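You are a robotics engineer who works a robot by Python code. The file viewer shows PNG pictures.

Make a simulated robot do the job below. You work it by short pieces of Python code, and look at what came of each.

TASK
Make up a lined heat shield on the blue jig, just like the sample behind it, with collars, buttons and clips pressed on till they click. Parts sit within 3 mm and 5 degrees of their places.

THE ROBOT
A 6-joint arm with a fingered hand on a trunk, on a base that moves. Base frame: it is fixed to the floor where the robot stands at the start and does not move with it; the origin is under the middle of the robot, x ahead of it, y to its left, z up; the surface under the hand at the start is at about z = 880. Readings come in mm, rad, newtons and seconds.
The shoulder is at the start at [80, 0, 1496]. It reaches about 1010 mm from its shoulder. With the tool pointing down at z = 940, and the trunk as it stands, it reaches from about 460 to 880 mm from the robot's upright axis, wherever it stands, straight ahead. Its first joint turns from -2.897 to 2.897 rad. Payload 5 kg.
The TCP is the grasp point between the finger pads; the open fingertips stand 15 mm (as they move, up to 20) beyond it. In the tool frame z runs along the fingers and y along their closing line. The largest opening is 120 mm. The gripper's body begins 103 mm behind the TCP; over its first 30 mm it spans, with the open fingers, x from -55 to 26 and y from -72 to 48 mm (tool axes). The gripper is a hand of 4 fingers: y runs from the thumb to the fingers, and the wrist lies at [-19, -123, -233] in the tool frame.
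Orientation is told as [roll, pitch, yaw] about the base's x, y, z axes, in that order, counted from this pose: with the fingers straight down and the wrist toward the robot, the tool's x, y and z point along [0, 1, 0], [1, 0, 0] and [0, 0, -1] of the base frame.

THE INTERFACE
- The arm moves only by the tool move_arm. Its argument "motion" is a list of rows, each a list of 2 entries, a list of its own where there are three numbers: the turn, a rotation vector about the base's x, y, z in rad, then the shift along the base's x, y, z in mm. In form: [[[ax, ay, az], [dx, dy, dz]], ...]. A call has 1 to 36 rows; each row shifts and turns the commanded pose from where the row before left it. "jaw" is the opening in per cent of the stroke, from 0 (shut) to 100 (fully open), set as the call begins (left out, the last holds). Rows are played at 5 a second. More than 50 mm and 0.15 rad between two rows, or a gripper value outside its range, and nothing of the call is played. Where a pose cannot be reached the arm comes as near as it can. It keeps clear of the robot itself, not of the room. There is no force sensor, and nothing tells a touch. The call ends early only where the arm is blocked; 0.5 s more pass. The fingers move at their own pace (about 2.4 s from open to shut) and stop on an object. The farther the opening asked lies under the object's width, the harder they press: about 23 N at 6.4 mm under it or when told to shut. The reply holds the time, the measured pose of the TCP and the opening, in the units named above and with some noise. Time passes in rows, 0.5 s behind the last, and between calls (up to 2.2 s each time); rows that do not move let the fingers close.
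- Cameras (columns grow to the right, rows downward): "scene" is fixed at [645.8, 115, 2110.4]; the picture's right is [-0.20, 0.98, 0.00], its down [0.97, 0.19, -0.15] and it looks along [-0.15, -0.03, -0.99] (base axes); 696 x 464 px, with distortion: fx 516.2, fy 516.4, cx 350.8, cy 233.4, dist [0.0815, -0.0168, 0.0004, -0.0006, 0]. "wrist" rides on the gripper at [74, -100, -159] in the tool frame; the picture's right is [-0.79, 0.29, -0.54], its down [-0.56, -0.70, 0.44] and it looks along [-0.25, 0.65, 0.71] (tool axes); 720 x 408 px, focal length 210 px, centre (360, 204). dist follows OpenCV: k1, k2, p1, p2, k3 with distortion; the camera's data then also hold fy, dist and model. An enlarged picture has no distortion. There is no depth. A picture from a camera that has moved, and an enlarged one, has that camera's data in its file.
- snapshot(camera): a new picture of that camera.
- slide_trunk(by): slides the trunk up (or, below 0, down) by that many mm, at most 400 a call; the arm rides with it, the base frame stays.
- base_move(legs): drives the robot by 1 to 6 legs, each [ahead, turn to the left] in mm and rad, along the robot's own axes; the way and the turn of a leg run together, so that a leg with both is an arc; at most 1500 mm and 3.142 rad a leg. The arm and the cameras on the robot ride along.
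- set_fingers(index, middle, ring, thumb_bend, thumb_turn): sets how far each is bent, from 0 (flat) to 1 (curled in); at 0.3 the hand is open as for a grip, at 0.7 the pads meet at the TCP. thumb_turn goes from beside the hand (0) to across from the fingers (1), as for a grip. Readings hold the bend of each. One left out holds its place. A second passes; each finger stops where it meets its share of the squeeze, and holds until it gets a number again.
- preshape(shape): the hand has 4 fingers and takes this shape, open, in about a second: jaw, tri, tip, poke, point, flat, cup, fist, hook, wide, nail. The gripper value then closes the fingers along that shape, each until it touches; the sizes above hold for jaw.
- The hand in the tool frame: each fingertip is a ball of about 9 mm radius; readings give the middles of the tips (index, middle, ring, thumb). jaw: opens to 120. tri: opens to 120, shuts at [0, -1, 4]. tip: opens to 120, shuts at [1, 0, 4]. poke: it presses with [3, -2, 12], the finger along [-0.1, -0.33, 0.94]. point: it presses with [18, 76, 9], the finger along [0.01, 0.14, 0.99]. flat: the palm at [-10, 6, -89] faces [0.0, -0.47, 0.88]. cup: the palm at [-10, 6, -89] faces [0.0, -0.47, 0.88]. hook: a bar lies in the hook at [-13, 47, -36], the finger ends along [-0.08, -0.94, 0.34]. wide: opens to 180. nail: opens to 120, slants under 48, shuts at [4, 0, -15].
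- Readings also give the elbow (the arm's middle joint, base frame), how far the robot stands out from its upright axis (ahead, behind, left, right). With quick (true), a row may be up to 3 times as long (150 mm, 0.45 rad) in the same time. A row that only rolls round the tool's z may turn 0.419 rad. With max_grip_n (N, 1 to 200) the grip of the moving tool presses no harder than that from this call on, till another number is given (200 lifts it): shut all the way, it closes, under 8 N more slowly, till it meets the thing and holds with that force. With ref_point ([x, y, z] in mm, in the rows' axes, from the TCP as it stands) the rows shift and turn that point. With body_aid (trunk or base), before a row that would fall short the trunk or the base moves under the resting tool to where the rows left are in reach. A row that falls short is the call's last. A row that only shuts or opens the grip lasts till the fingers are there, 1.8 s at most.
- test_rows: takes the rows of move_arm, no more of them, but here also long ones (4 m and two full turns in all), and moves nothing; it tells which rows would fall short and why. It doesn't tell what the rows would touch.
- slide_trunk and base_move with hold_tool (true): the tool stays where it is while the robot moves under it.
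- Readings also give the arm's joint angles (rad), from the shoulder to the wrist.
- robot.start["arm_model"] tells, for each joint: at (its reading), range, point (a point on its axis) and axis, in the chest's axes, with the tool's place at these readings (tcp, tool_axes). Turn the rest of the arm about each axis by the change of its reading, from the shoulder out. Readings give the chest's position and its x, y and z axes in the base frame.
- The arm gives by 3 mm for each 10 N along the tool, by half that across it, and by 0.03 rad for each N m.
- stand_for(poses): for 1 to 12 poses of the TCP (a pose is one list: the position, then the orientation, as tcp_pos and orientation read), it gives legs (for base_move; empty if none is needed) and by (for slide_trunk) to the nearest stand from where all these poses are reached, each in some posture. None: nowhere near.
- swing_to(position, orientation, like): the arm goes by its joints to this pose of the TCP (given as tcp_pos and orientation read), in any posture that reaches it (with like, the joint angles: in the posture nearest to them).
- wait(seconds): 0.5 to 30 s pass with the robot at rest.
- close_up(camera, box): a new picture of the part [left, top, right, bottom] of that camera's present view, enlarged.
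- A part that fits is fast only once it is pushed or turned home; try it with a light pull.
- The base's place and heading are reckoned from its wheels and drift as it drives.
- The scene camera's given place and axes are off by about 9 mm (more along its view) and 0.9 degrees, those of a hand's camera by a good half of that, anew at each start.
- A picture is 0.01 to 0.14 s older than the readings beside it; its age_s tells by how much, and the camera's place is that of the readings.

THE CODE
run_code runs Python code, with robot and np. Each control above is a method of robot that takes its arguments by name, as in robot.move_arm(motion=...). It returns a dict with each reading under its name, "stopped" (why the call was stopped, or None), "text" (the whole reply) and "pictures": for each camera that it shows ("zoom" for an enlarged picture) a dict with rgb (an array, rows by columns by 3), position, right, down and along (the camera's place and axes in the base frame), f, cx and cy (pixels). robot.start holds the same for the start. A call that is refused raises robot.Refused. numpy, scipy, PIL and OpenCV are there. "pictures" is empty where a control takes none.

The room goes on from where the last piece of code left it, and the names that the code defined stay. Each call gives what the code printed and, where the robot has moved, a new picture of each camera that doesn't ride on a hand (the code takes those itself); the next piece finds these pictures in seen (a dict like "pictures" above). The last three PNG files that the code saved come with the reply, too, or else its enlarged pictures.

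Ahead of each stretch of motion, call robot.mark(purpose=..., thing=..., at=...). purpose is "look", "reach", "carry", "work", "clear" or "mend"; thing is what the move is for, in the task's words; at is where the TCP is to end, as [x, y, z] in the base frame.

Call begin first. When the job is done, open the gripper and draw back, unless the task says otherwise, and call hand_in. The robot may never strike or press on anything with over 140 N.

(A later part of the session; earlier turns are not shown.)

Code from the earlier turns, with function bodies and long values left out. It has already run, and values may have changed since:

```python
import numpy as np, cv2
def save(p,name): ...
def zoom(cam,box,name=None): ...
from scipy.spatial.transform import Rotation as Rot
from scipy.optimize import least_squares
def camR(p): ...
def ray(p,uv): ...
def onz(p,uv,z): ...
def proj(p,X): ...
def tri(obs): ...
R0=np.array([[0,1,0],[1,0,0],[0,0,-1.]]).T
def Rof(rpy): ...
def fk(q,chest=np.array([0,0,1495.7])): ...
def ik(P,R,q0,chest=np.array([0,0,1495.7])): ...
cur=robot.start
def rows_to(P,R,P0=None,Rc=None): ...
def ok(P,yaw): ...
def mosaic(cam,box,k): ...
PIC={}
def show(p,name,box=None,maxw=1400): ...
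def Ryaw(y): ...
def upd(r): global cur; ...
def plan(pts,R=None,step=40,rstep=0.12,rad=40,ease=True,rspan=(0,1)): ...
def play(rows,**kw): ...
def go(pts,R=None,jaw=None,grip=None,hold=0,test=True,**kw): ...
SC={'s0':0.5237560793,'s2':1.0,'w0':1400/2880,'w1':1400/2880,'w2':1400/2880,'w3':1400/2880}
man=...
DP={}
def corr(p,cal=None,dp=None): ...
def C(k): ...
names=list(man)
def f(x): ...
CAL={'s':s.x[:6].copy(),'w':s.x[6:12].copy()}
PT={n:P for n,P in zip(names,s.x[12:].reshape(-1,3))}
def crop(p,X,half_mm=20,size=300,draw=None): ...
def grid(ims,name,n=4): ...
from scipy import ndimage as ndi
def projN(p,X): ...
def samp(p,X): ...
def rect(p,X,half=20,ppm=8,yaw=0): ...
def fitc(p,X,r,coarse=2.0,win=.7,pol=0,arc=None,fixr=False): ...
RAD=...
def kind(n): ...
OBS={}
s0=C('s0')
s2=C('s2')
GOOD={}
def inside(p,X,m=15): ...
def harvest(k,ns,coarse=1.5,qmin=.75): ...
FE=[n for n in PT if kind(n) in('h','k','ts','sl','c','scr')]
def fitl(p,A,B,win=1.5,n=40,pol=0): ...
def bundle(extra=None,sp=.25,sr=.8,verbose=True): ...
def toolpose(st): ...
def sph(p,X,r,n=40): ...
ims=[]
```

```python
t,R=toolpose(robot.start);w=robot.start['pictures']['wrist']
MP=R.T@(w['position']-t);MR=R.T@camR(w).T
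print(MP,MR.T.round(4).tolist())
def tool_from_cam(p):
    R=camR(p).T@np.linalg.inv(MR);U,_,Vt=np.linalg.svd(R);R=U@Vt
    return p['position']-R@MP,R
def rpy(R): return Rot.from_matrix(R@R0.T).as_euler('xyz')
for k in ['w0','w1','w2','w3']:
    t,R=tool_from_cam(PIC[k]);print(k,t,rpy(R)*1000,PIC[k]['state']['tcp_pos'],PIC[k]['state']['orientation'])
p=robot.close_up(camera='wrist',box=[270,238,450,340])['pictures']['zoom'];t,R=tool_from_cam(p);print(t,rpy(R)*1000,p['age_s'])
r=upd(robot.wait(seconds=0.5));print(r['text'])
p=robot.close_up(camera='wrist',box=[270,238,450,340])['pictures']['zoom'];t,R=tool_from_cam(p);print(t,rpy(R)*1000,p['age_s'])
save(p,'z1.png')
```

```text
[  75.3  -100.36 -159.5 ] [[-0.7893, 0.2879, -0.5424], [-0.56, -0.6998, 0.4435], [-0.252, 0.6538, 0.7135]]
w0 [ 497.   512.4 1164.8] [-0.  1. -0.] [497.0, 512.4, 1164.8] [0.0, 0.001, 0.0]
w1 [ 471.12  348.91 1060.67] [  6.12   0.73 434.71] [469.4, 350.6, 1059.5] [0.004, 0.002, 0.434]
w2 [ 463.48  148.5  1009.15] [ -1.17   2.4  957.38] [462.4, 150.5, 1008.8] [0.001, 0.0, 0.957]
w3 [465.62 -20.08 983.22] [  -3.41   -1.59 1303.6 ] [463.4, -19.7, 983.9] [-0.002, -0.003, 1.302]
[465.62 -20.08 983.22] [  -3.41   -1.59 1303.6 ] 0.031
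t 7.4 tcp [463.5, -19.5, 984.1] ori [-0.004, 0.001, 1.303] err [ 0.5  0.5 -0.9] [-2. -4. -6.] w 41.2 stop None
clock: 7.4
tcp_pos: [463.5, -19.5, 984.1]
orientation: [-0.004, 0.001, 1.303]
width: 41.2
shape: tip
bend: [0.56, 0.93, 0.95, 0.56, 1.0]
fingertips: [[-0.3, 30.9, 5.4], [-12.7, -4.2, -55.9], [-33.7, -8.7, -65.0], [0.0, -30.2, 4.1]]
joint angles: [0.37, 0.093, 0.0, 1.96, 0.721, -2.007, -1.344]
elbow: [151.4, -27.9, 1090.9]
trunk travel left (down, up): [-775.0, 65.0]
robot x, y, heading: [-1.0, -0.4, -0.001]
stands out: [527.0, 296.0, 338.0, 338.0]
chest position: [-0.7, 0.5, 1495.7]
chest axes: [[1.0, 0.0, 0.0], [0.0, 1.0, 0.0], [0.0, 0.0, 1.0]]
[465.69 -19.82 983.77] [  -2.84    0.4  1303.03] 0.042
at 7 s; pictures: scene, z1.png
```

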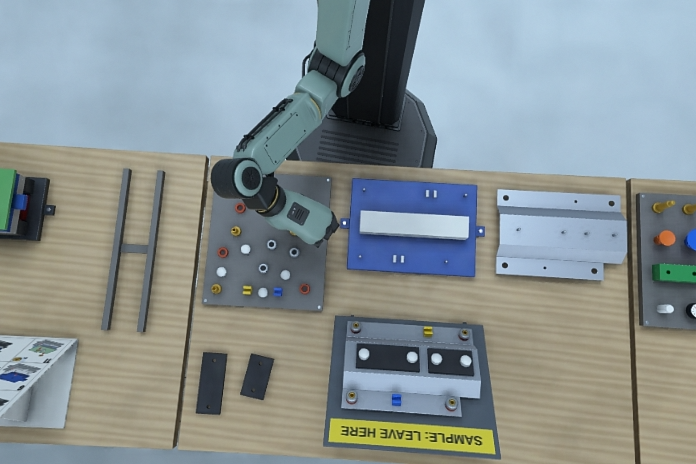

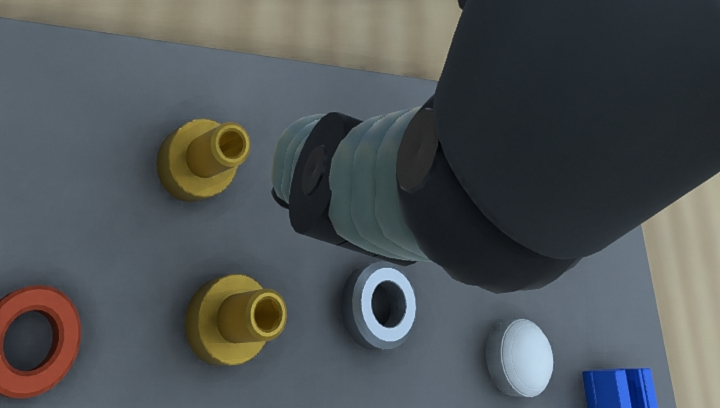

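```python
MPn=np.array([74,-100,-159.])
U,_,Vt=np.linalg.svd(MR);MR=U@Vt
for k in ['w0','w1','w2','w3']:
    PIC[k]['given']={a:PIC[k][a].copy() for a in ['position','right','down','along']}
    t,R=toolpose(PIC[k]['state']);print(k,PIC[k]['position']-(t+R@MPn),Rot.from_matrix(camR(PIC[k]).T@(R@MR).T).as_rotvec()*1000,PIC[k]['state']['joint angles'])
def use(mode):
    for k,p in PIC.items():
        if p['cam']!='wrist':continue
        if mode=='given': p.update(p['given'])
        else:
            t,R=toolpose(p['state']);Rc=R@MR
            p.update(position=t+R@MPn,right=Rc[:,0],down=Rc[:,1],along=Rc[:,2])
for mode in ['tcp','given']:
    use(mode);bundle(sp=.4,sr=1.5,verbose=False)
    for k in DP:print(k,DP[k])
    print(PT['sl3'],PT['h1'],PT['scrL'])
```

```text
w0 [-0.36  1.3   0.5 ] [-0.  0. -0.] [-1.033, 0.695, 0.0, 1.578, -0.569, -1.855, 0.75]
w1 [ 0.79 -1.15  1.71] [ 2.46 -0.26  0.71] [-0.771, 0.194, 0.0, 2.077, -0.197, -1.653, 0.26]
w2 [-0.24 -1.08  0.93] [-3.21 -0.39  0.38] [-0.117, -0.035, 0.0, 2.189, 0.468, -1.676, -0.675]
w3 [ 0.83 -0.27 -0.15] [-1.73 -0.99  1.6 ] [0.372, 0.093, 0.0, 1.958, 0.724, -2.007, -1.346]
cost 5.333629694415241 56
{'s': array([ -1.66,  -6.17,   3.56,   0.18, -12.76,   7.73]), 'w': array([ 1.38,  1.13,  0.23, -0.71, -9.57,  4.97])} [2.91 3.   4.43 2.31 2.36 3.94 2.52 2.38 2.53 2.39 2.27 3.21]
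w0 [ 0.02  0.13 -0.02  0.83 -0.06 -0.27]
w1 [ 0.01 -0.28  0.19  0.3   0.26 -0.04]
w2 [-0.08  0.13 -0.05 -0.11 -0.29  0.09]
w3 [ 0.07  0.01 -0.12 -0.32 -0.34  0.18]
[459.41 -32.69 923.63] [305.55 402.86 904.02] [434.51  39.28 889.82]
cost 9.83707322432734 56
{'s': array([ -4.66,  -6.98,   2.66,  -1.18, -10.16,   9.06]), 'w': array([ 1.25,  0.17,  0.79, -0.52, -7.16,  7.08])} [2.97 3.05 4.56 2.35 2.43 4.04 2.53 2.37 2.59 2.44 2.35 3.4 ]
w0 [ 0.09 -0.11  0.12 -0.71 -0.61  0.05]
w1 [-0.43  0.03 -0.26 -0.95  1.62  0.18]
w2 [ 0.5   0.37 -0.16  2.82  0.21  0.52]
w3 [-0.11 -0.24  0.32 -0.41  0.32 -0.9 ]
[460.14 -32.36 924.16] [306.9  403.56 905.09] [435.37  39.66 890.39]
at 7 s; pictures: none, as the robot has not moved
```

```python
use('tcp');bundle(sp=.25,sr=1.0,verbose=False)
def setpose(p):
    p['given']={a:p[a].copy() for a in ['position','right','down','along']}
    t,R=toolpose(p['state']);Rc=R@MR
    p.update(position=t+R@MPn,right=Rc[:,0],down=Rc[:,1],along=Rc[:,2]);return p
NW=[4]
def wshot(box=[120,102,480,408],k=4):
    key='w%d'%NW[0];NW[0]+=1
    PIC[key]=setpose(mosaic('wrist',box,k));return key
def wnear(X=None,k=4,key=None):
    # one sharp tile centred on a base point (default: the TCP)
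    t,R=toolpose(cur);Rc=R@MR
    p=corr(dict(cam='wrist',position=t+R@MPn,right=Rc[:,0],down=Rc[:,1],along=Rc[:,2],f=210.25,cx=360,cy=204))
    u=proj(p,t if X is None else X);w,h=720/k,408/k
    x0=float(np.clip(round(u[0]-w/2),0,720-w));y0=float(np.clip(round(u[1]-h/2),0,408-h))
    q=setpose(mosaic('wrist',[x0,y0,x0+w,y0+h],k))
    return corr(q,dp=DP.get(key))
print(PT['sl3'])
go([(*PT['sl3'][:2],946)],Ryaw(60),jaw=25)
print(cur['fingertips'],cur['joint angles'])
k=wshot([0,0,540,408]);ims=harvest(k,FE);bundle(sp=.25,sr=1.0,verbose=False);print(DP[k],PT['sl3'])
p=wnear(key=k);t,R=toolpose(cur)
ft=[t+R@np.array(cur['fingertips'][i]) for i in (0,3)]
grid([crop(p,t,45,700,[(sph(p,x,9),(255,0,0)) for x in ft]+[([t,PT['sl3']],(0,255,0))])],'z1.png',1)
grid(ims,'z2.png',10)
```

```text
cost 6.1256807270659905 56
{'s': array([ -1.35,  -6.  ,   3.47,   0.41, -13.13,   7.5 ]), 'w': array([ 1.4 ,  1.24,  0.15, -0.82, -9.93,  4.69])} [2.68 2.85 4.18 2.21 2.14 3.63 2.38 2.26 2.46 2.21 2.01 2.93]
[459.35 -32.86 923.64]
t 8.7 tcp [459.6, -32.0, 944.6] ori [0.002, 0.005, 1.046] err [ 0.25  0.86 -1.4 ] [-3.  4. -1.] w 28.7 stop None
[[1.0, 23.7, 4.6], [-11.3, -4.6, -55.6], [-33.7, -8.7, -65.0], [-0.3, -25.2, 2.7]] [0.417, -0.005, 0.0, 1.957, 0.658, -1.81, -1.253]
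cost 10.192134606336662 66
{'s': array([ -3.49,  -4.87,   6.86,   0.3 , -11.35,   6.92]), 'w': array([  3.13,   1.48,   1.05,   0.12, -10.02,   5.18])} [2.53 2.73 3.71 2.13 1.96 2.33 2.31 1.87 2.46 1.65 1.66 1.94]
[ 0.   -0.26  0.21 -0.48 -0.28 -1.89] [460.81 -32.16 924.58]
at 9 s; pictures: scene, z1.png, z2.png
```

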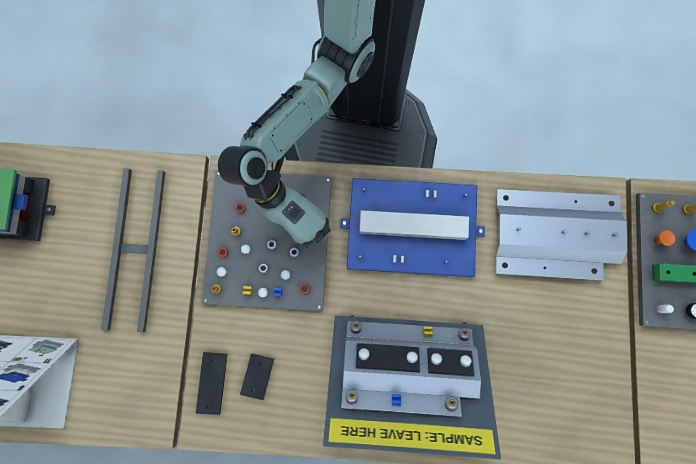

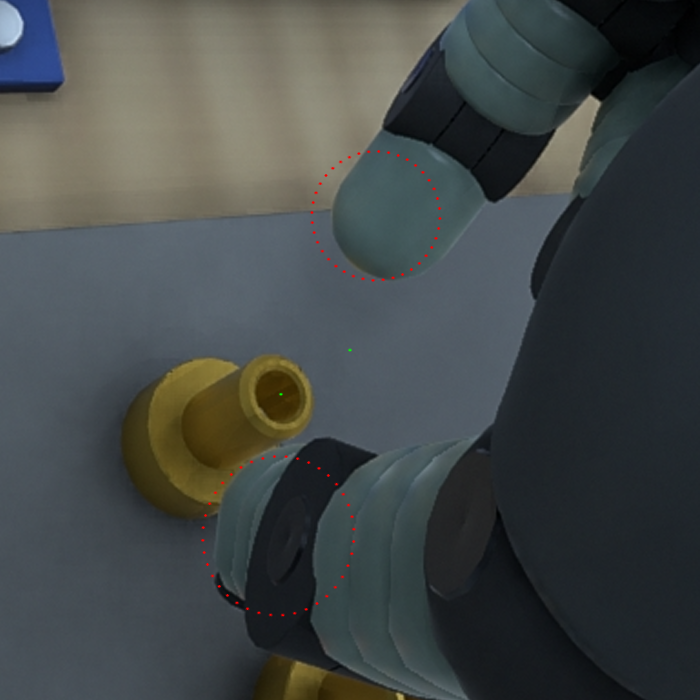

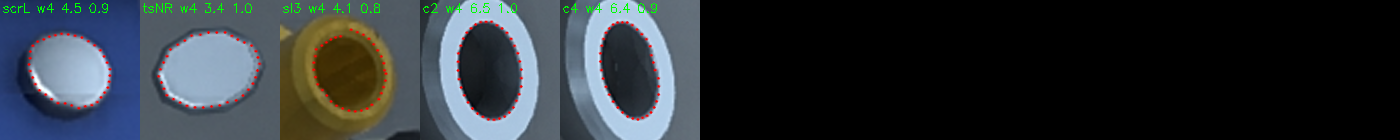

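```python
def fit_tip(p,X,a0=40,a1=200,r=8.4):
    d=X-p['position'];d/=np.linalg.norm(d);a=p['right']-d*(p['right']@d);a/=np.linalg.norm(a);b=np.cross(d,a)
    th=np.radians(np.linspace(a0,a1,50));n=np.outer(np.cos(th),a)+np.outer(np.sin(th),b);c=np.zeros(2)
    for win in (3,1.5,.8):
        t=np.arange(-win-.4,win+.4,.04);Xc=X+c[0]*a+c[1]*b
        v=samp(p,Xc+n[:,None]*(r+t)[None,:,None]);g=np.linalg.norm(ndi.gaussian_filter1d(v,4,axis=1,order=1,mode='nearest'),axis=-1)[:,10:-10];t=t[10:-10]
        E=Xc+n*(r+t[g.argmax(1)])[:,None];e=np.c_[(E-X)@a,(E-X)@b]
        s=least_squares(lambda x:np.linalg.norm(e-x[:2],axis=1)-x[2],[*c,r],loss='cauchy',f_scale=.15);c=s.x[:2];r=s.x[2]
    return X+c[0]*a+c[1]*b,r,c,E
TIP=[];ims=[]
for k in ['w2','w3','w4']:
    p=corr(PIC[k]);st=PIC[k]['state'];t,R=toolpose(st);ft=np.array(st['fingertips'][0]);X=t+R@ft
    Xc,r,c,E=fit_tip(p,X);print(k,ft,r,c);TIP.append((k,X,proj(p,Xc)));ims.append(crop(p,X,18,400,[(E,(255,0,0))]))
grid(ims,'z1.png',3)
def bundle(sp=.25,sr=1.0,verbose=False):
    ns=sorted({n for n,k in GOOD if sum(1 for a,b in GOOD if a==n)>=2})
    ks=sorted({k for n,k in GOOD if PIC[k]['cam']=='wrist' and n in ns})
    grp={}
    for n in ns:
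        g=kind(n);g={'k':'h'}.get(g,g)
        if g in('h','ts','sl','c','scr'): grp.setdefault(g,[]).append(ns.index(n))
    allk=sorted({k for n,k in GOOD});ob={k:[(ns.index(n),uv) for (n,kk),uv in GOOD.items() if kk==k and n in ns] for k in allk}
    ob={k:(np.array([a for a,b in v]),np.array([b for a,b in v])) for k,v in ob.items() if v}
    lite={k:{a:b for a,b in PIC[k].items() if a not in('rgb','state')} for k in PIC}
    def f(x):
        cal={'s':x[:6],'w':x[6:12]};dp=x[12:12+6*len(ks)].reshape(-1,6);X=x[12+6*len(ks):].reshape(-1,3)
        res=[x[:6]/[9,9,15,12,12,12],x[6:12]/[3,3,3,6,6,6],(dp/[sp,sp,sp,sr,sr,sr]).ravel()]
        for g,i in grp.items(): res.append((X[i,2]-X[i,2].mean())/(.3 if g=='h' else .1))
        for k,(i,uv) in ob.items():
            c=corr(lite[k],cal,dp[ks.index(k)] if k in ks else None)
            res.append(((projN(c,X[i])-uv)/(.35 if k[0]=='s' else .4*c['f']/841)).ravel())
        for k,P,uv in TIP: res.append((projN(corr(lite[k],cal),P)-uv)/3.)
        return np.concatenate(res)
    x0=np.r_[CAL['s'],CAL['w'],np.concatenate([DP.get(k,np.zeros(6)) for k in ks]),np.concatenate([PT[n] for n in ns])]
    s=least_squares(f,x0,loss='soft_l1',f_scale=1.5,x_scale='jac')
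    sd=np.sqrt(np.diag(np.linalg.inv(s.jac.T@s.jac)))
    CAL['s']=s.x[:6].copy();CAL['w']=s.x[6:12].copy()
    for i,k in enumerate(ks):DP[k]=s.x[12+6*i:18+6*i].copy()
    for n,P in zip(ns,s.x[12+6*len(ks):].reshape(-1,3)):PT[n]=P.copy()
    for (n,k),uv in GOOD.items():
        if n not in ns:
            g=kind(n);z=np.mean([PT[ns[i]][2] for i in grp[g]]) if g in grp else PT[n][2]
            PT[n]=onz(C(k),uv,z)
    print('cost',s.cost,len(s.fun)-len(x0));print(CAL,sd[:12])
    if verbose:
        for k in ks:print(k,DP[k])
        for n in ns:print(n,PT[n],{k:(proj(C(k),PT[n])-uv).round(1).tolist() for (a,k),uv in GOOD.items() if a==n})
bundle(verbose=True)
```

```text
w2 [-0.3 30.9  5.4] 8.788647848477034 [ 2.04 -0.33]
w3 [-0.3 30.9  5.4] 8.837370559419242 [ 2.07 -0.43]
w4 [ 1.  23.7  4.6] 8.543265419048659 [ 2.04 -0.18]
cost 10.689541623534629 72
{'s': array([ -2.72,  -4.89,   7.96,   0.47, -11.52,   8.07]), 'w': array([ 1.13,  1.78,  2.32, -0.77, -9.61,  5.82])} [2.34 2.74 3.29 2.13 1.95 1.4  0.55 0.61 1.91 1.14 1.47 1.52]
w0 [ 0.03  0.08 -0.05  0.78 -0.16 -0.07]
w1 [-0.01 -0.18  0.14  0.12  0.33  0.1 ]
w2 [-0.07  0.19 -0.1  -0.04 -0.15  0.4 ]
w3 [ 0.09  0.19 -0.17  0.31 -0.36  0.73]
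w4 [-0.03 -0.35  0.19 -0.65 -0.15 -1.91]
c2 [ 519.43 -117.64  901.93] {'s0': [0.0, 0.1], 'w3': [-0.1, -0.0], 'w4': [-0.0, 0.1]}
c3 [527.46 -61.81 901.93] {'s0': [-0.0, 0.0], 'w3': [-0.0, -0.0]}
c4 [ 577.64 -124.64  901.91] {'s0': [0.0, -0.1], 'w3': [0.1, -0.1], 'w4': [0.0, 0.1]}
h1 [306.64 402.76 902.77] {'s0': [0.1, 0.0], 'w1': [0.1, 0.1], 'w2': [-0.1, -0.0], 's2': [0.0, 0.1]}
h2 [465.18 423.59 902.73] {'s0': [0.2, -0.1], 'w1': [0.1, 0.0], 'w2': [0.0, 0.1], 's2': [-0.0, 0.0]}
h3 [275.46 640.25 902.75] {'s0': [-0.2, 0.1], 's2': [0.1, -0.1]}
h4 [439.04 621.59 902.67] {'w0': [0.1, 0.0], 'w1': [0.0, -0.0], 's2': [0.1, -0.1]}
k1 [285.89 561.09 902.83] {'s0': [-0.1, 0.0], 'w1': [-0.1, 0.0], 'w2': [0.1, 0.1], 's2': [0.0, 0.1]}
k2 [453.38 512.75 902.78] {'s0': [-0.0, -0.0], 'w0': [-0.1, -0.1], 'w1': [-0.1, -0.1], 'w2': [-0.0, -0.0], 's2': [-0.2, 0.0]}
scrL [435.15  39.96 888.57] {'s0': [-0.0, -0.1], 'w2': [-0.2, -0.1], 'w3': [0.1, 0.3], 'w4': [0.1, -0.0]}
scrR [393.01 360.77 888.55] {'s0': [0.1, -0.1], 'w0': [-0.1, -0.0], 'w1': [0.2, 0.0]}
sl2 [476.96 -71.55 922.19] {'s0': [-0.1, -0.0], 'w3': [-0.0, -0.1]}
sl3 [460.   -31.84 922.2 ] {'s0': [-0.0, 0.1], 'w3': [-0.1, -0.0], 'w4': [0.1, -0.0]}
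tsFR [641.03  20.67 893.62] {'s0': [-0.0, -0.0], 'w1': [-0.1, 0.1], 'w2': [0.2, -0.1]}
tsNR [339.93 -19.03 893.63] {'s0': [-0.0, 0.1], 'w3': [0.0, 0.0], 'w4': [-0.1, -0.0]}
at 9 s; pictures: z1.png
```

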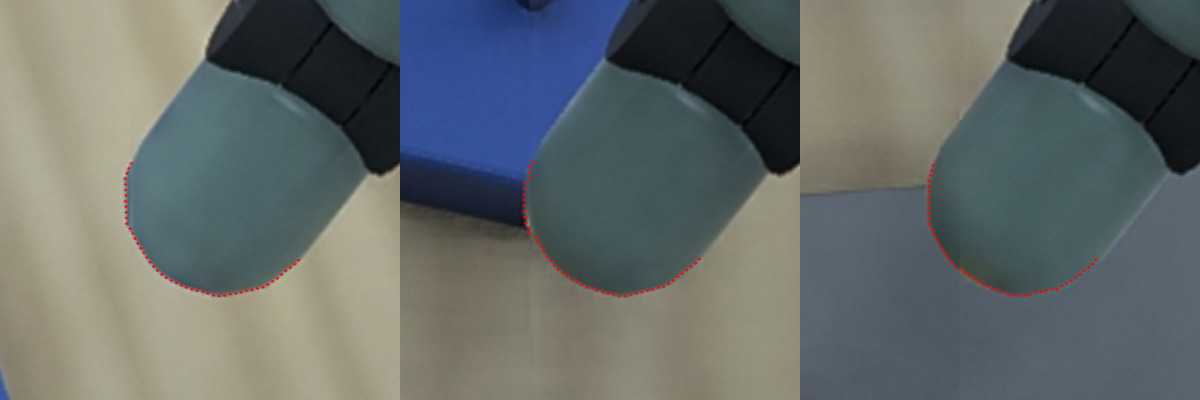

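```python
Z=[[0,0,0],[0,0,0]]
go([(460.1,-32.6,919.5)],step=15)
play([Z],jaw=0,max_grip_n=12)
print(cur['fingertips'])
p=wnear();t,R=toolpose(cur)
ft=[t+R@np.array(cur['fingertips'][i]) for i in (0,3)]
grid([crop(p,t,40,700,[(sph(p,x,9),(255,0,0)) for x in ft]+[([t,PT['sl3']],(0,255,0))])],'z1.png',1)
```

```text
t 9.6 tcp [460.3, -32.0, 917.5] ori [0.002, 0.005, 1.047] err [ 0.2  0.6 -2. ] [-3.  4. -0.] w 30.4 stop None
t 11.1 tcp [460.3, -32.0, 917.7] ori [0.0, 0.005, 1.047] err [ 0.2  0.6 -1.8] [-4.  3. -0.] w 8.8 stop None
[[1.3, 12.6, 5.5], [-10.6, -5.0, -58.6], [-32.4, -8.0, -68.0], [0.3, -12.0, 3.4]]
at 11 s; pictures: scene, z1.png
```

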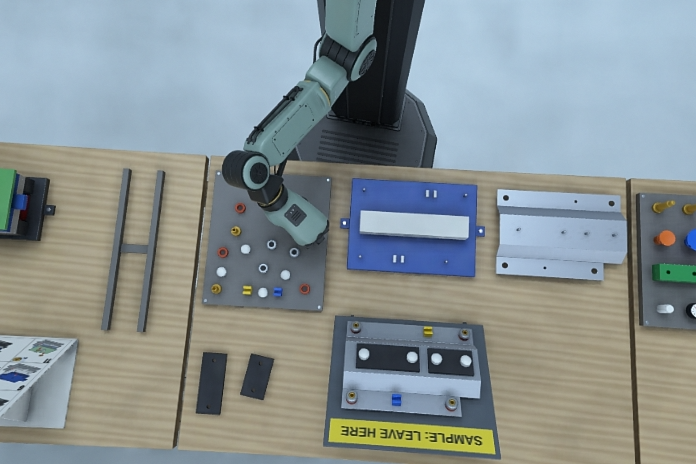

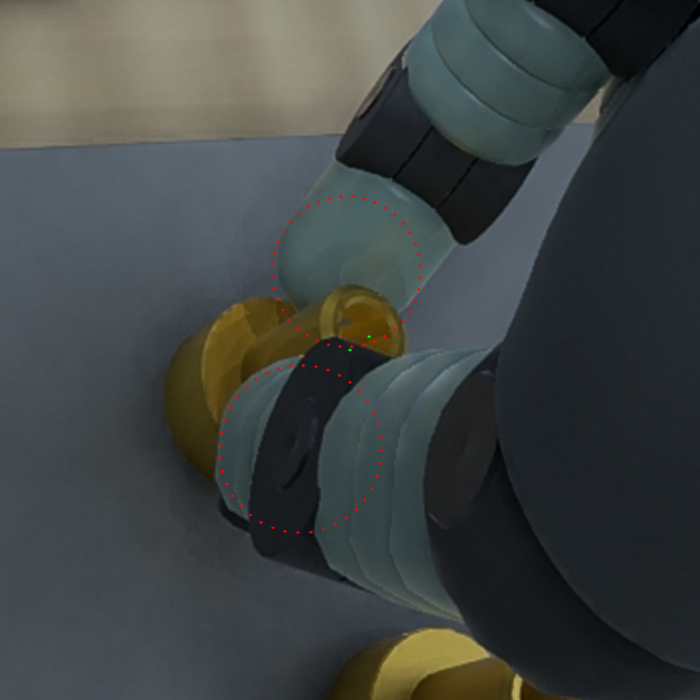

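```python
GRIP={'t':toolpose(cur),'X':PT['sl3'].copy()}
for n in ['pinA','pinB','pinC','pinD']:
    X,e=tri([(C(k),OBS[n,k]['uv']) for k in man[n] if OBS[n,k]['q']>=.7]);print(n,X,np.round(e,2))
    PT[n]=onz(C('s0'),OBS[n,'s0']['uv'],910.7);print('  ',PT[n])
for n in ['jNR','jFR','jFL']: print(n,tri([(C(k),np.array(v)/SC[k]) for k,v in man[n].items()]))
print([np.linalg.norm(PT[a]-PT[b]) for a,b in [('pinA','pinB'),('pinA','pinC'),('pinC','pinD'),('pinB','pinC')]],[np.linalg.norm(PT[a]-PT[b]) for a,b in [('h1','h3'),('h1','h2'),('h2','h4'),('h3','h2')]])
P=PT['pinC']
robot.mark(purpose='carry',thing='brass sleeve',at=[P[0],P[1],917])
go([(460.1,-32.6,965),(P[0],P[1],965),(P[0],P[1],944)],rad=25,step=35)
print(cur['fingertips'])
k=wshot([0,102,540,408]);ims=harvest(k,[n for n in FE if n!='sl3']);bundle();print(DP.get(k))
p=wnear(key=k);t,R=toolpose(cur)
grid([crop(p,t-[0,0,15],40,800,[([t,PT['pinC']],(0,255,0))])],'z1.png',1)
if ims:grid(ims,'z2.png',10)
```

```text
pinA [350.28  71.02 912.2 ] [0.15 0.15]
   [349.76  70.99 910.7 ]
pinB [319.04 308.52 912.  ] [0.11 0.11]
   [318.59 308.77 910.7 ]
pinC [508.64  91.83 912.01] [0.16 0.06 0.15]
   [508.36  91.89 910.7 ]
pinD [482.68 289.9  911.8 ] [0.22 0.15 0.08 0.1 ]
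   [482.32 290.06 910.7 ]
jNR (array([286.43, 333.57, 894.21]), [0.2641801246790587, 0.4230313073636937, 0.3690440033949913])
jFR (array([501.9 , 361.75, 895.29]), [0.13733637805237028, 1.122139139199911, 1.0736359065182155, 0.7431220464197789])
jFL (array([541.27,  66.79, 893.26]), [0.13908919487197205, 1.1568056679633705, 1.388439103413849, 0.29988427570614234])
[np.float64(239.80866287783482), np.float64(159.96539513656543), np.float64(199.871389360608), np.float64(288.1820638004769)] [np.float64(239.52627529494163), np.float64(159.89825475228196), np.float64(199.72362179288052), np.float64(287.98046242238877)]
t 13.0 tcp [508.6, 94.2, 943.8] ori [0.001, 0.002, 1.05] err [ 0.24  2.31 -0.2 ] [-1.  2.  3.] w 7.8 stop None
[[2.5, 11.8, 5.9], [-10.8, -3.3, -69.1], [-33.2, -5.1, -77.2], [0.3, -12.0, 3.4]]
cost 16.184017548515584 76
{'s': array([ -3.46,  -3.9 ,   9.28,   1.11, -10.86,   8.31]), 'w': array([ 1.24,  1.8 ,  3.03, -1.27, -9.74,  6.24])} [2.33 2.72 3.22 2.13 1.96 1.39 0.55 0.61 1.86 1.13 1.46 1.53]
[ 0.51  0.1   0.09  0.34 -2.19 -1.19]
at 13 s; pictures: scene, z1.png, z2.png
```

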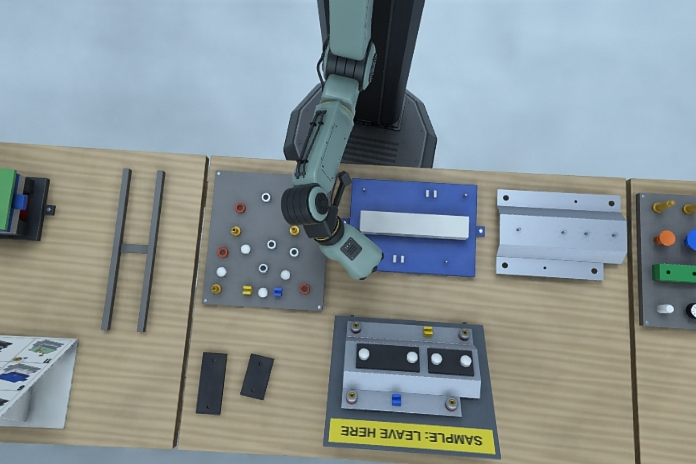

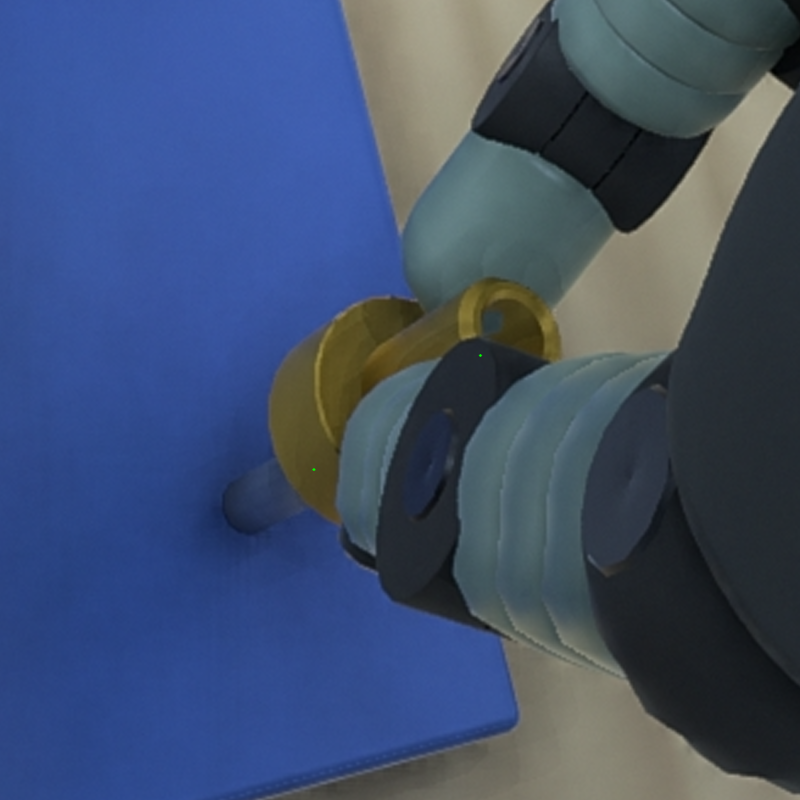

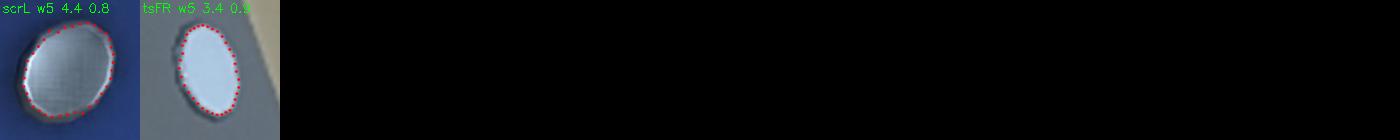

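```python
def circ(X,r,ax=np.array([0,0,1.]),a0=0,a1=360,n=60,ref=np.array([1,0,0.])):
    a=ref-ax*(ref@ax);a=a/np.linalg.norm(a);b=np.cross(ax,a);th=np.radians(np.linspace(a0,a1,n))
    return np.array(X)+r*(np.outer(np.cos(th),a)+np.outer(np.sin(th),b))
def edgefit(p,model,x0,prior=None,wins=(8,5,3,2),sig=.5,smooth=1.0):
    # model(x) -> list of polylines (3D); edges are sought along the picture normals
    x=np.array(x0,float);sc=p['f']/841
    for win in wins:
        curves=[projN(p,c) for c in model(x)];U=np.vstack(curves)
        T=np.vstack([np.gradient(c,axis=0) for c in curves]);T/=np.linalg.norm(T,axis=1)[:,None]+1e-9;N=np.c_[-T[:,1],T[:,0]]
        t=np.arange(-win*sc-3,win*sc+3.01,.25);G=(U[:,None]+N[:,None]*t[None,:,None]-.5).astype(np.float32)
        v=sum(cv2.remap(p['rgb'],G[...,0]+np.float32(o)*T[:,:1].astype(np.float32),G[...,1]+np.float32(o)*T[:,1:].astype(np.float32),cv2.INTER_CUBIC).astype(float) for o in(-1,0,1))/3
        g=np.linalg.norm(ndi.gaussian_filter1d(v,4*smooth,axis=1,order=1,mode='nearest'),axis=-1)[:,12:-12]*4;t=t[12:-12]
        gw=g*np.exp(-.5*(t/(win*sc*1.2))**2)
        k=gw.argmax(1);ok=(k>0)&(k<len(t)-1)&(g.max(1)>1.5);E=U+N*t[k][:,None]
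        def f(x):
            Ux=np.vstack([projN(p,c) for c in model(x)])
            r=(((Ux-E)*N).sum(1)*ok)/(sig*sc)
            return r if prior is None else np.r_[r,prior(x)]
        nE=len(U)
        def loss(z):
            rho=np.array([np.log1p(z),1/(1+z),-1/(1+z)**2]);rho[0,nE:]=z[nE:];rho[1,nE:]=1;rho[2,nE:]=0;return rho
        s=least_squares(f,x,loss=loss,x_scale='jac');x=s.x
    q=float(np.mean((np.abs(s.fun[:nE])<2)&ok))
    return x,q,E[ok]
def azim(p,X): d=p['position']-X;return np.degrees(np.arctan2(d[1],d[0]))
ims=[]
for k,n in [('w4','sl3'),('w3','sl3'),('w3','sl2')]:
    p=C(k);X=PT[n];a=azim(p,X)
    m=lambda x:[circ(X-[0,0,x[0]],x[2],a0=a-80,a1=a+(80 if k=='w3' else 0)),circ(X-[0,0,x[1]],x[2],a0=a-130,a1=a+(130 if k=='w3' else 0)),circ(X-[0,0,x[3]],x[4],a0=a-80,a1=a+80,n=20)]
    x,q,E=edgefit(p,m,[29,22,11,22,6],prior=lambda x:np.array([(x[3]-x[1])/.01]));print(x,q)
    ims.append(crop(p,X-[0,0,15],22,450,[(np.vstack(m(x))[::2],(255,0,0))]))
grid(ims,'z1.png',3)
```

```text
[28.89 19.52 10.88 19.52  5.62] 1.0
[28.88 19.34 10.86 19.34  5.76] 1.0
[29.09 19.41 10.82 19.41  5.79] 1.0
at 13 s; pictures: z1.png
```

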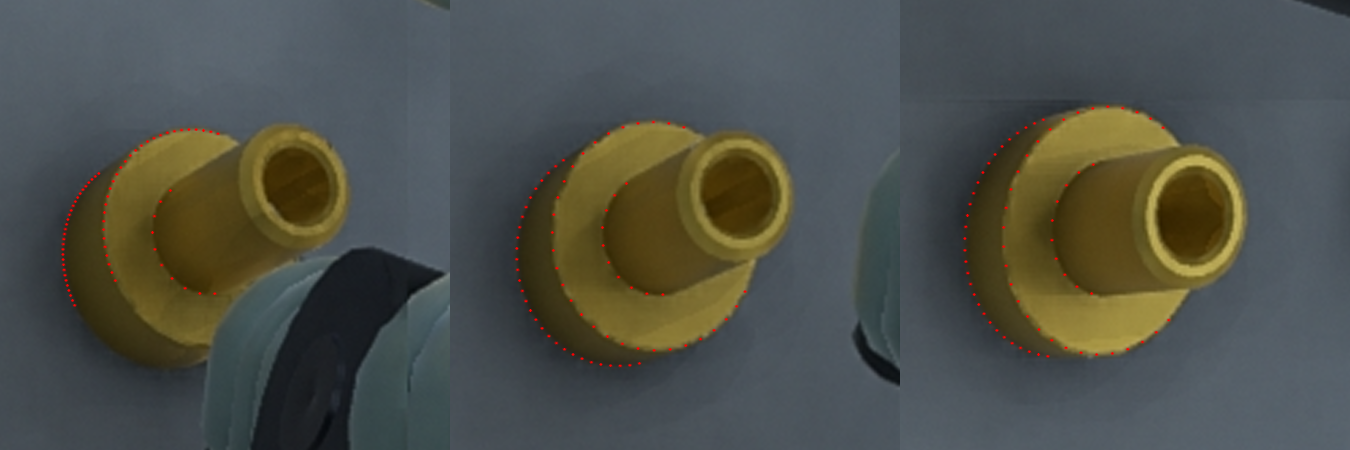

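```python
def sleeve_pose(p,top0=-4.5,x0=None):
    t,R=toolpose(cur);ft=np.array(cur['fingertips']);mid=(ft[0]+ft[3])/2
    if 'dp' in p: pass
    def geo(x):
        ax=R@np.array([x[3]/100,x[4]/100,-1.]);ax/=np.linalg.norm(ax)
        c=t+R@np.array([x[0],x[1],4.5]);top=c+ax*(4.5-x[2]);return top,ax
    ref=p['position']-t
    def m(x):
        top,ax=geo(x)
        return [circ(top-29*ax,10.87,ax,-75,5,30,ref),circ(top-19.5*ax,10.87,ax,-125,-5,40,ref),circ(top,4.1,ax,-200,-50,30,ref),circ(top-1*ax,5.8,ax,-200,-95,20,ref)]
    pr=lambda x:np.array([(x[0]-mid[0])/3,(x[1]-mid[1])/.5,(x[2]-top0)/.5,x[3]/10,x[4]/10])*2
    x,q,E=edgefit(p,m,[mid[0],mid[1],top0,0,0] if x0 is None else x0,prior=pr,wins=(10,8,6,4,3,2))
    top,ax=geo(x);return x,q,top,ax,np.vstack(m(x))
def pin_foot(p,X,zj):
    a=azim(p,X)
    m=lambda x:[circ([x[0],x[1],zj],3.3,a0=a-85,a1=a+85,n=30)]
    x,q,E=edgefit(p,m,X[:2],wins=(5,3,2));return x,q,m(x)[0]
p=wnear(k=6,key=k if False else 'w5')
x,q,top,ax,pts=sleeve_pose(p,x0=[2,0,-4.5,0,0]);print(x,q,'top',top,'bottom',top-29*ax,'axis',ax*100)
for n in ['pinA','pinB','pinC','pinD']:
    PT[n]=onz(C('s0'),OBS[n,'s0']['uv'],911.3)
print(PT['pinC'],PT['sl2'],PT['tsNR'])
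xf,qf,pf=pin_foot(p,PT['pinC'],893.3);print(xf,qf)
grid([crop(p,toolpose(cur)[0]-[0,0,20],30,800,[(pts,(255,0,0)),(pf,(0,255,0))])],'z1.png',1)
```

```text
[ 0.34  1.1  -5.11  8.64  7.24] 0.625 top [508.49  96.34 948.85] bottom [509.56  93.26 920.03] axis [-3.68 10.64 99.36]
[508.58  91.96 911.3 ] [477.06 -71.34 921.79] [340.14 -18.82 893.22]
[509.44  92.29] 1.0
at 13 s; pictures: z1.png
```

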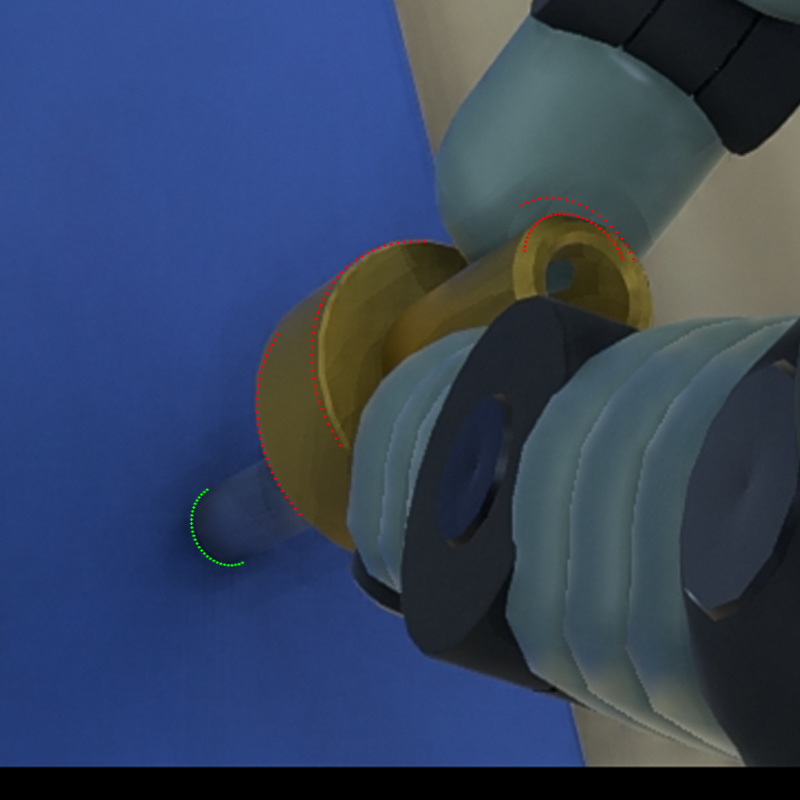

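```python
def sleeve_pose(p,top0=-4.5):
    t,R=toolpose(cur);ft=np.array(cur['fingertips']);mid=(ft[0]+ft[3])/2
    def geo(x):
        ax=R@np.array([x[3]/100,x[4]/100,-1.]);ax/=np.linalg.norm(ax)
        c=t+R@np.array([x[0],x[1],4.5]);top=c+ax*(4.5-x[2]);return top,ax
    ref=p['position']-t
    def m(x):
        top,ax=geo(x)
        return [circ(top-28.8*ax,10.95,ax,-75,5,30,ref),circ(top-19.8*ax,10.95,ax,-125,-5,40,ref),circ(top,4.1,ax,-210,-50,30,ref),circ(top-1*ax,5.9,ax,-210,-95,30,ref)]
    pr=lambda x:np.array([(x[0]-mid[0])/3,(x[1]-mid[1])/.5,(x[2]-top0)/.5,x[3]/10,x[4]/10])*2
    best=None
    for dx in(-2,-1,0,1,2):
      for tl in(0,5):
        x,q,E=edgefit(p,m,[mid[0]+dx,mid[1],top0,tl,0],prior=pr,wins=(5,4,3,2))
        if best is None or q>best[1]:best=(x,q)
    x,q=best;top,ax=geo(x);return x,q,top,ax,np.vstack(m(x))
x,q,top,ax,pts=sleeve_pose(p);print(x,q,'top',top,'bottom',top-29*ax,'axis',ax*100)
for zj in (892,893,894): print(zj,pin_foot(p,PT['pinC'],zj)[:2])
grid([crop(p,toolpose(cur)[0]-[0,0,20],30,800,[(pts,(255,0,0)),(pf,(0,255,0))])],'z1.png',1)
```

```text
[ 0.16 -0.15 -4.32  7.81 -5.19] 0.6692307692307692 top [507.57  94.1  948.08] bottom [510.21  94.24 919.2 ] axis [-9.13 -0.49 99.58]
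892 (array([510.1 ,  92.58]), 1.0)
893 (array([509.59,  92.36]), 1.0)
894 (array([509.08,  92.13]), 1.0)
at 13 s; pictures: z1.png
```

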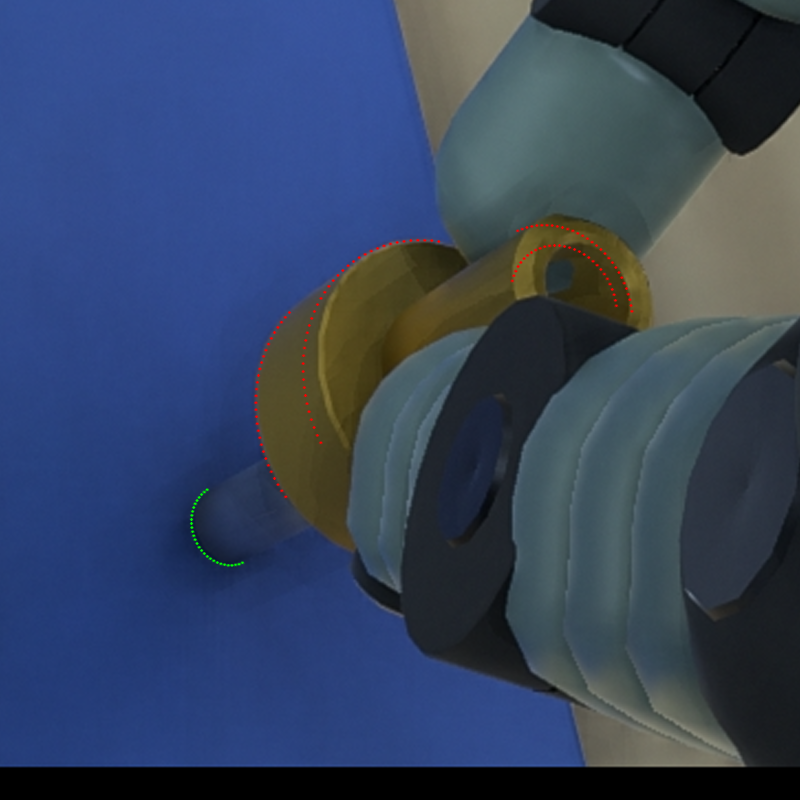

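```python
from scipy.optimize import differential_evolution
def gsearch(p,model,bounds,prior=None,cap=6.,seed=0,it=40):
    im=p['rgb'].astype(np.float32);sc=p['f']/841
    im=cv2.GaussianBlur(im,(0,0),1.0*sc)
    gx=cv2.Sobel(im,cv2.CV_32F,1,0)/8*sc;gy=cv2.Sobel(im,cv2.CV_32F,0,1)/8*sc
    def cost(x):
        cs=[projN(p,c) for c in model(x)];U=(np.vstack(cs)-.5).astype(np.float32)[None]
        T=np.vstack([np.gradient(c,axis=0) for c in cs]);T/=np.linalg.norm(T,axis=1)[:,None]+1e-9
        a=cv2.remap(gx,U[...,0],U[...,1],cv2.INTER_LINEAR)[0];b=cv2.remap(gy,U[...,0],U[...,1],cv2.INTER_LINEAR)[0]
        gn=np.linalg.norm(-a*T[:,1:]+b*T[:,:1],axis=1);gt=np.linalg.norm(a*T[:,:1]+b*T[:,1:],axis=1)
        v=np.maximum(gn-2*gt,0);c=-np.mean(v/(v+cap))
        return c+(0 if prior is None else .002*np.sum(prior(x)**2))
    s=differential_evolution(cost,bounds,seed=seed,maxiter=it,popsize=18,tol=1e-3,polish=False)
    return s.x,-s.fun
def sleeve_pose(p,top0=-4.5):
    t,R=toolpose(cur);ft=np.array(cur['fingertips']);mid=(ft[0]+ft[3])/2
    def geo(x):
        ax=R@np.array([x[3]/100,x[4]/100,-1.]);ax/=np.linalg.norm(ax)
        c=t+R@np.array([x[0],x[1],4.5]);top=c+ax*(4.5-x[2]);return top,ax
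    ref=p['position']-t
    def m(x):
        top,ax=geo(x)
        return [circ(top-28.8*ax,10.95,ax,-75,5,30,ref),circ(top-19.8*ax,10.95,ax,-125,-5,40,ref),circ(top,4.1,ax,-210,-50,30,ref),circ(top-1*ax,5.9,ax,-210,-95,30,ref)]
    pr=lambda x:np.array([(x[0]-mid[0])/3,(x[1]-mid[1])/.7,(x[2]-top0)/.7,x[3]/10,x[4]/10])*2
    x,sc=gsearch(p,m,[(-5,6),(-2,2),(top0-2,top0+2),(-20,20),(-20,20)],lambda x:pr(x)/2)
    x,q,E=edgefit(p,m,x,prior=pr,wins=(2,1.5))
    top,ax=geo(x);return x,q,top,ax,np.vstack(m(x))
x,q,top,ax,pts=sleeve_pose(p);print(x,q,'top',top,'bottom',top-29*ax,'axis',ax*100)
grid([crop(p,toolpose(cur)[0]-[0,0,20],30,800,[(pts,(255,0,0)),(pf,(0,255,0))])],'z1.png',1)
```

```text
[-1.01  0.83 -4.66 -0.47  3.21] 0.8307692307692308 top [510.08  94.66 948.46] bottom [509.45  93.89 919.47] axis [ 2.19  2.67 99.94]
at 13 s; pictures: z1.png
```

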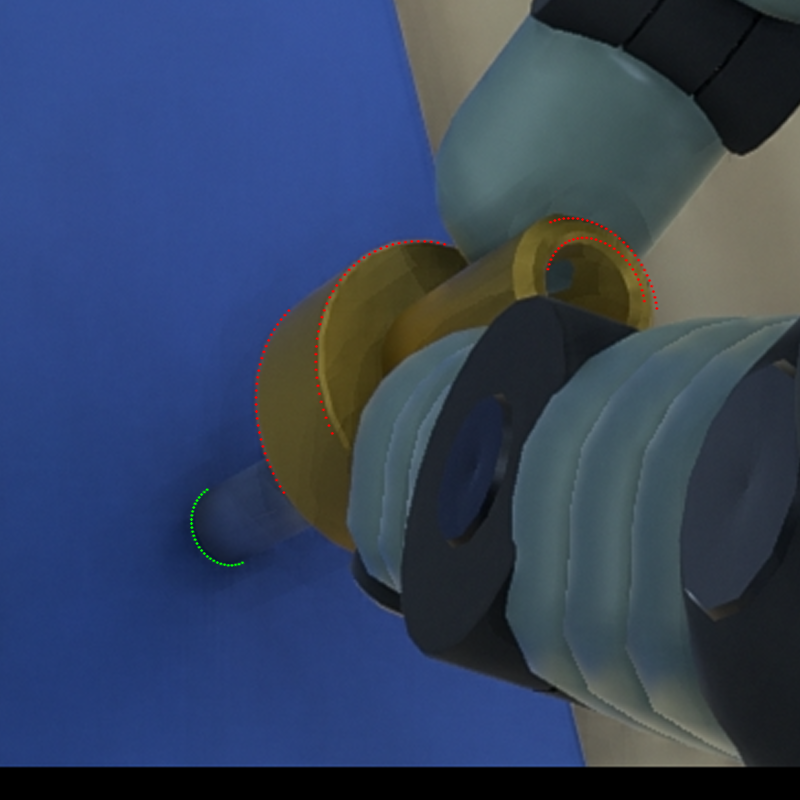

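```python
go([(507.6,91.0,938)],step=5)
p=wnear(k=6,key='w5');x,q,top,ax,pts=sleeve_pose(p);print(x,q,'top',top,'bottom',top-29*ax,'axis',ax*100)
xf,qf,pf=pin_foot(p,PT['pinC'],894.4);print(xf,qf)
grid([crop(p,toolpose(cur)[0]-[0,0,20],30,600,[(pts,(255,0,0)),(pf,(0,255,0))])],'z1.png',1)
```

```text
t 13.7 tcp [508.9, 91.4, 936.5] ori [0.0, 0.0, 1.048] err [ 1.3  0.4 -1.5] [0. 0. 1.] w 7.8 stop None
[-0.97  0.76 -4.71 -0.4   2.81] 0.8384615384615385 top [510.28  91.78 941.2 ] bottom [509.77  91.13 912.21] axis [ 1.75  2.23 99.96]
[508.47  93.17] 0.7333333333333333
at 14 s; pictures: scene, z1.png
```

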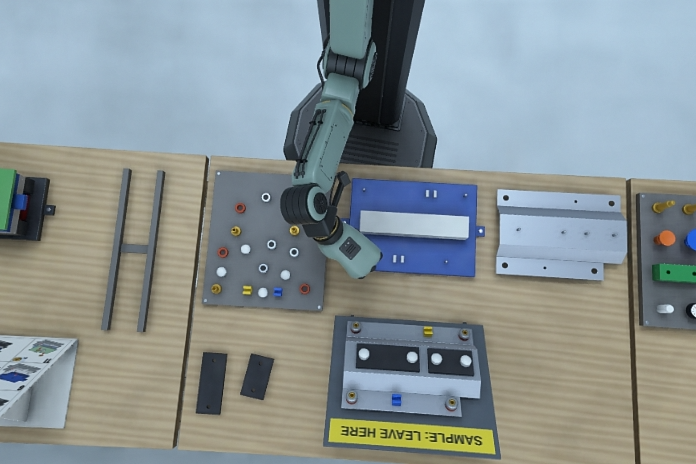

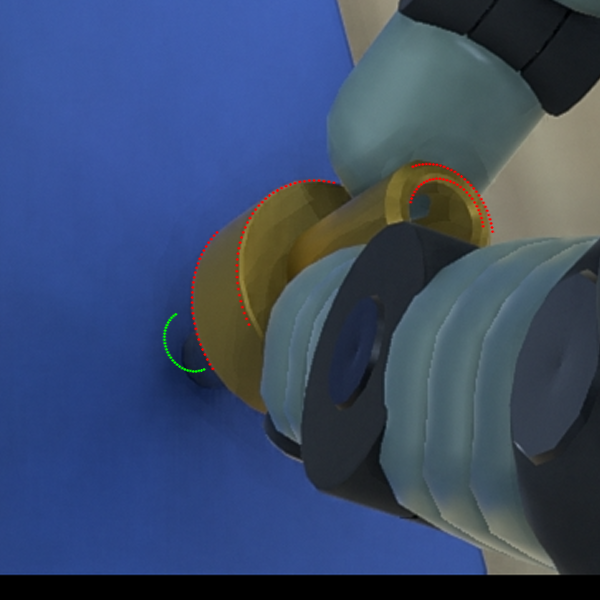

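```python
k=wshot([0,102,540,408]);ims=harvest(k,[n for n in FE if n!='sl3'],coarse=3.5)
p=corr(PIC[k])
for (n,kk),uv in GOOD.items():
    if kk==k: print(n,onz(p,uv,PT[n][2])-PT[n])
print(PIC[k]['given']['position']-PIC[k]['position'],PIC['w5']['given']['position']-PIC['w5']['position'])
p5=corr(PIC['w5'])
for (n,kk),uv in GOOD.items():
    if kk=='w5': print('w5',n,onz(p5,uv,PT[n][2])-PT[n])
out=[]
for pp in(p5,p):
  for n in ['pinA','pinB','pinC','pinD']:
    X=PT[n];F=np.array([X[0],X[1],894.4])
    out.append(crop(pp,X-[0,0,8],16,340,[(circ(F,3.3,n=24),(0,255,0)),(circ(X,1.7,n=12),(255,0,0))]))
grid(out,'z1.png',4)
show(PIC[k],'z2.png')
```

```text
scrL [ 0.35 -0.93  0.  ]
tsFR [-0.41 -0.57  0.  ]
[-0.05  0.09  1.7 ] [ 2.25 -0.37  0.43]
w5 scrL [-1.02 -0.15  0.  ]
w5 tsFR [-1.66  0.25  0.  ]
at 14 s; pictures: z1.png, z2.png
```

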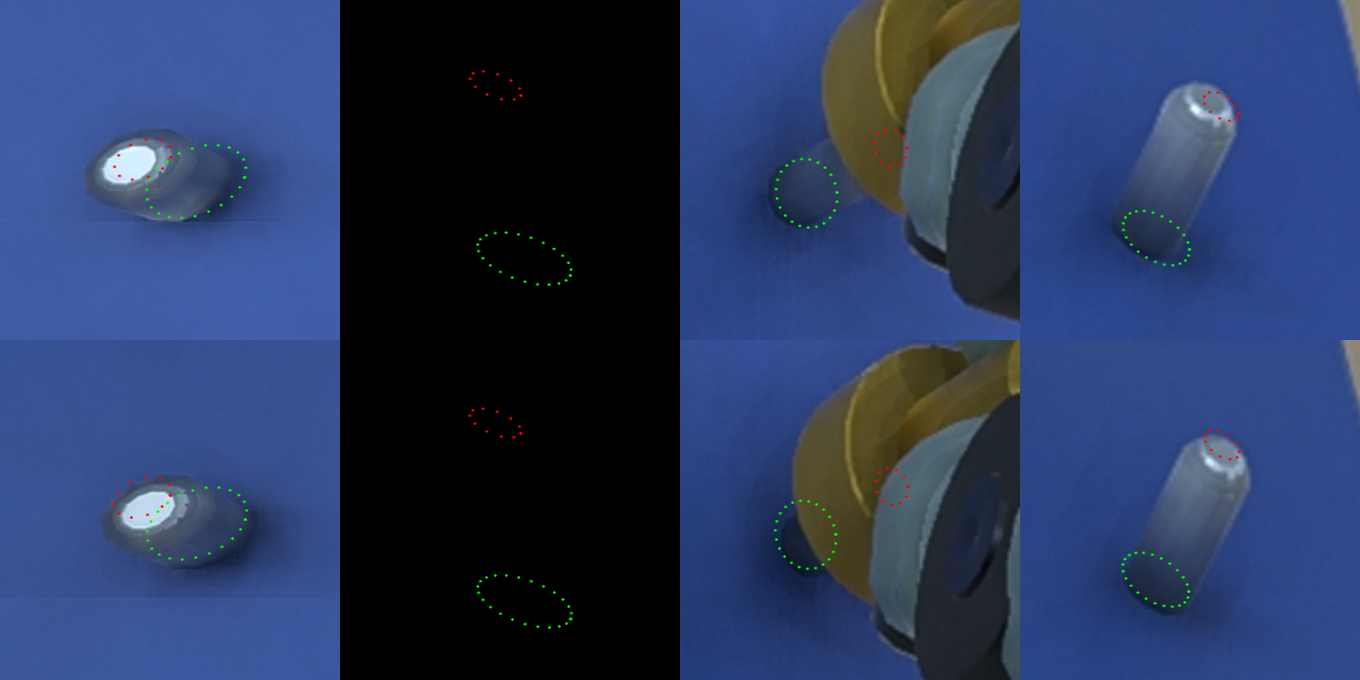

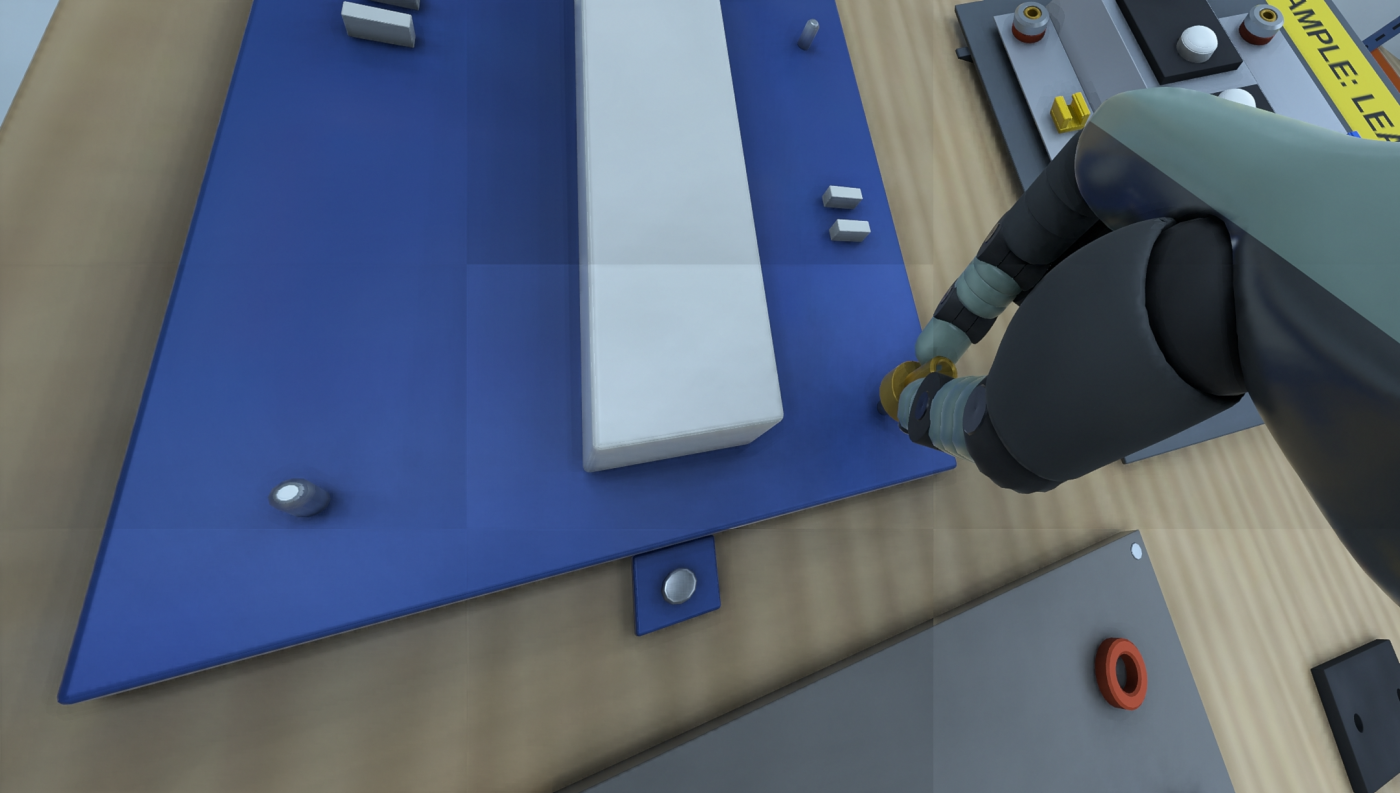

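```python
go([(507.6,91.2,919.8)],step=6)
p=wnear(k=6);x,q,top,ax,pts=sleeve_pose(p);print(x,q,'top',top,'bottom',top-29*ax,'axis',ax*100)
grid([crop(p,toolpose(cur)[0]-[0,0,15],30,600,[(pts,(255,0,0))])],'z1.png',1)
```

```text
t 15.2 tcp [508.8, 92.0, 920.7] ori [-0.002, 0.0, 1.048] err [1.2 0.8 0.9] [-1. -2.  1.] w 7.8 stop None
[ 0.04  0.51 -4.34  2.98  2.02] 0.8846153846153846 top [508.87  92.76 925.03] bottom [509.38  91.79 896.05] axis [-1.74  3.33 99.93]
at 15 s; pictures: scene, z1.png
```

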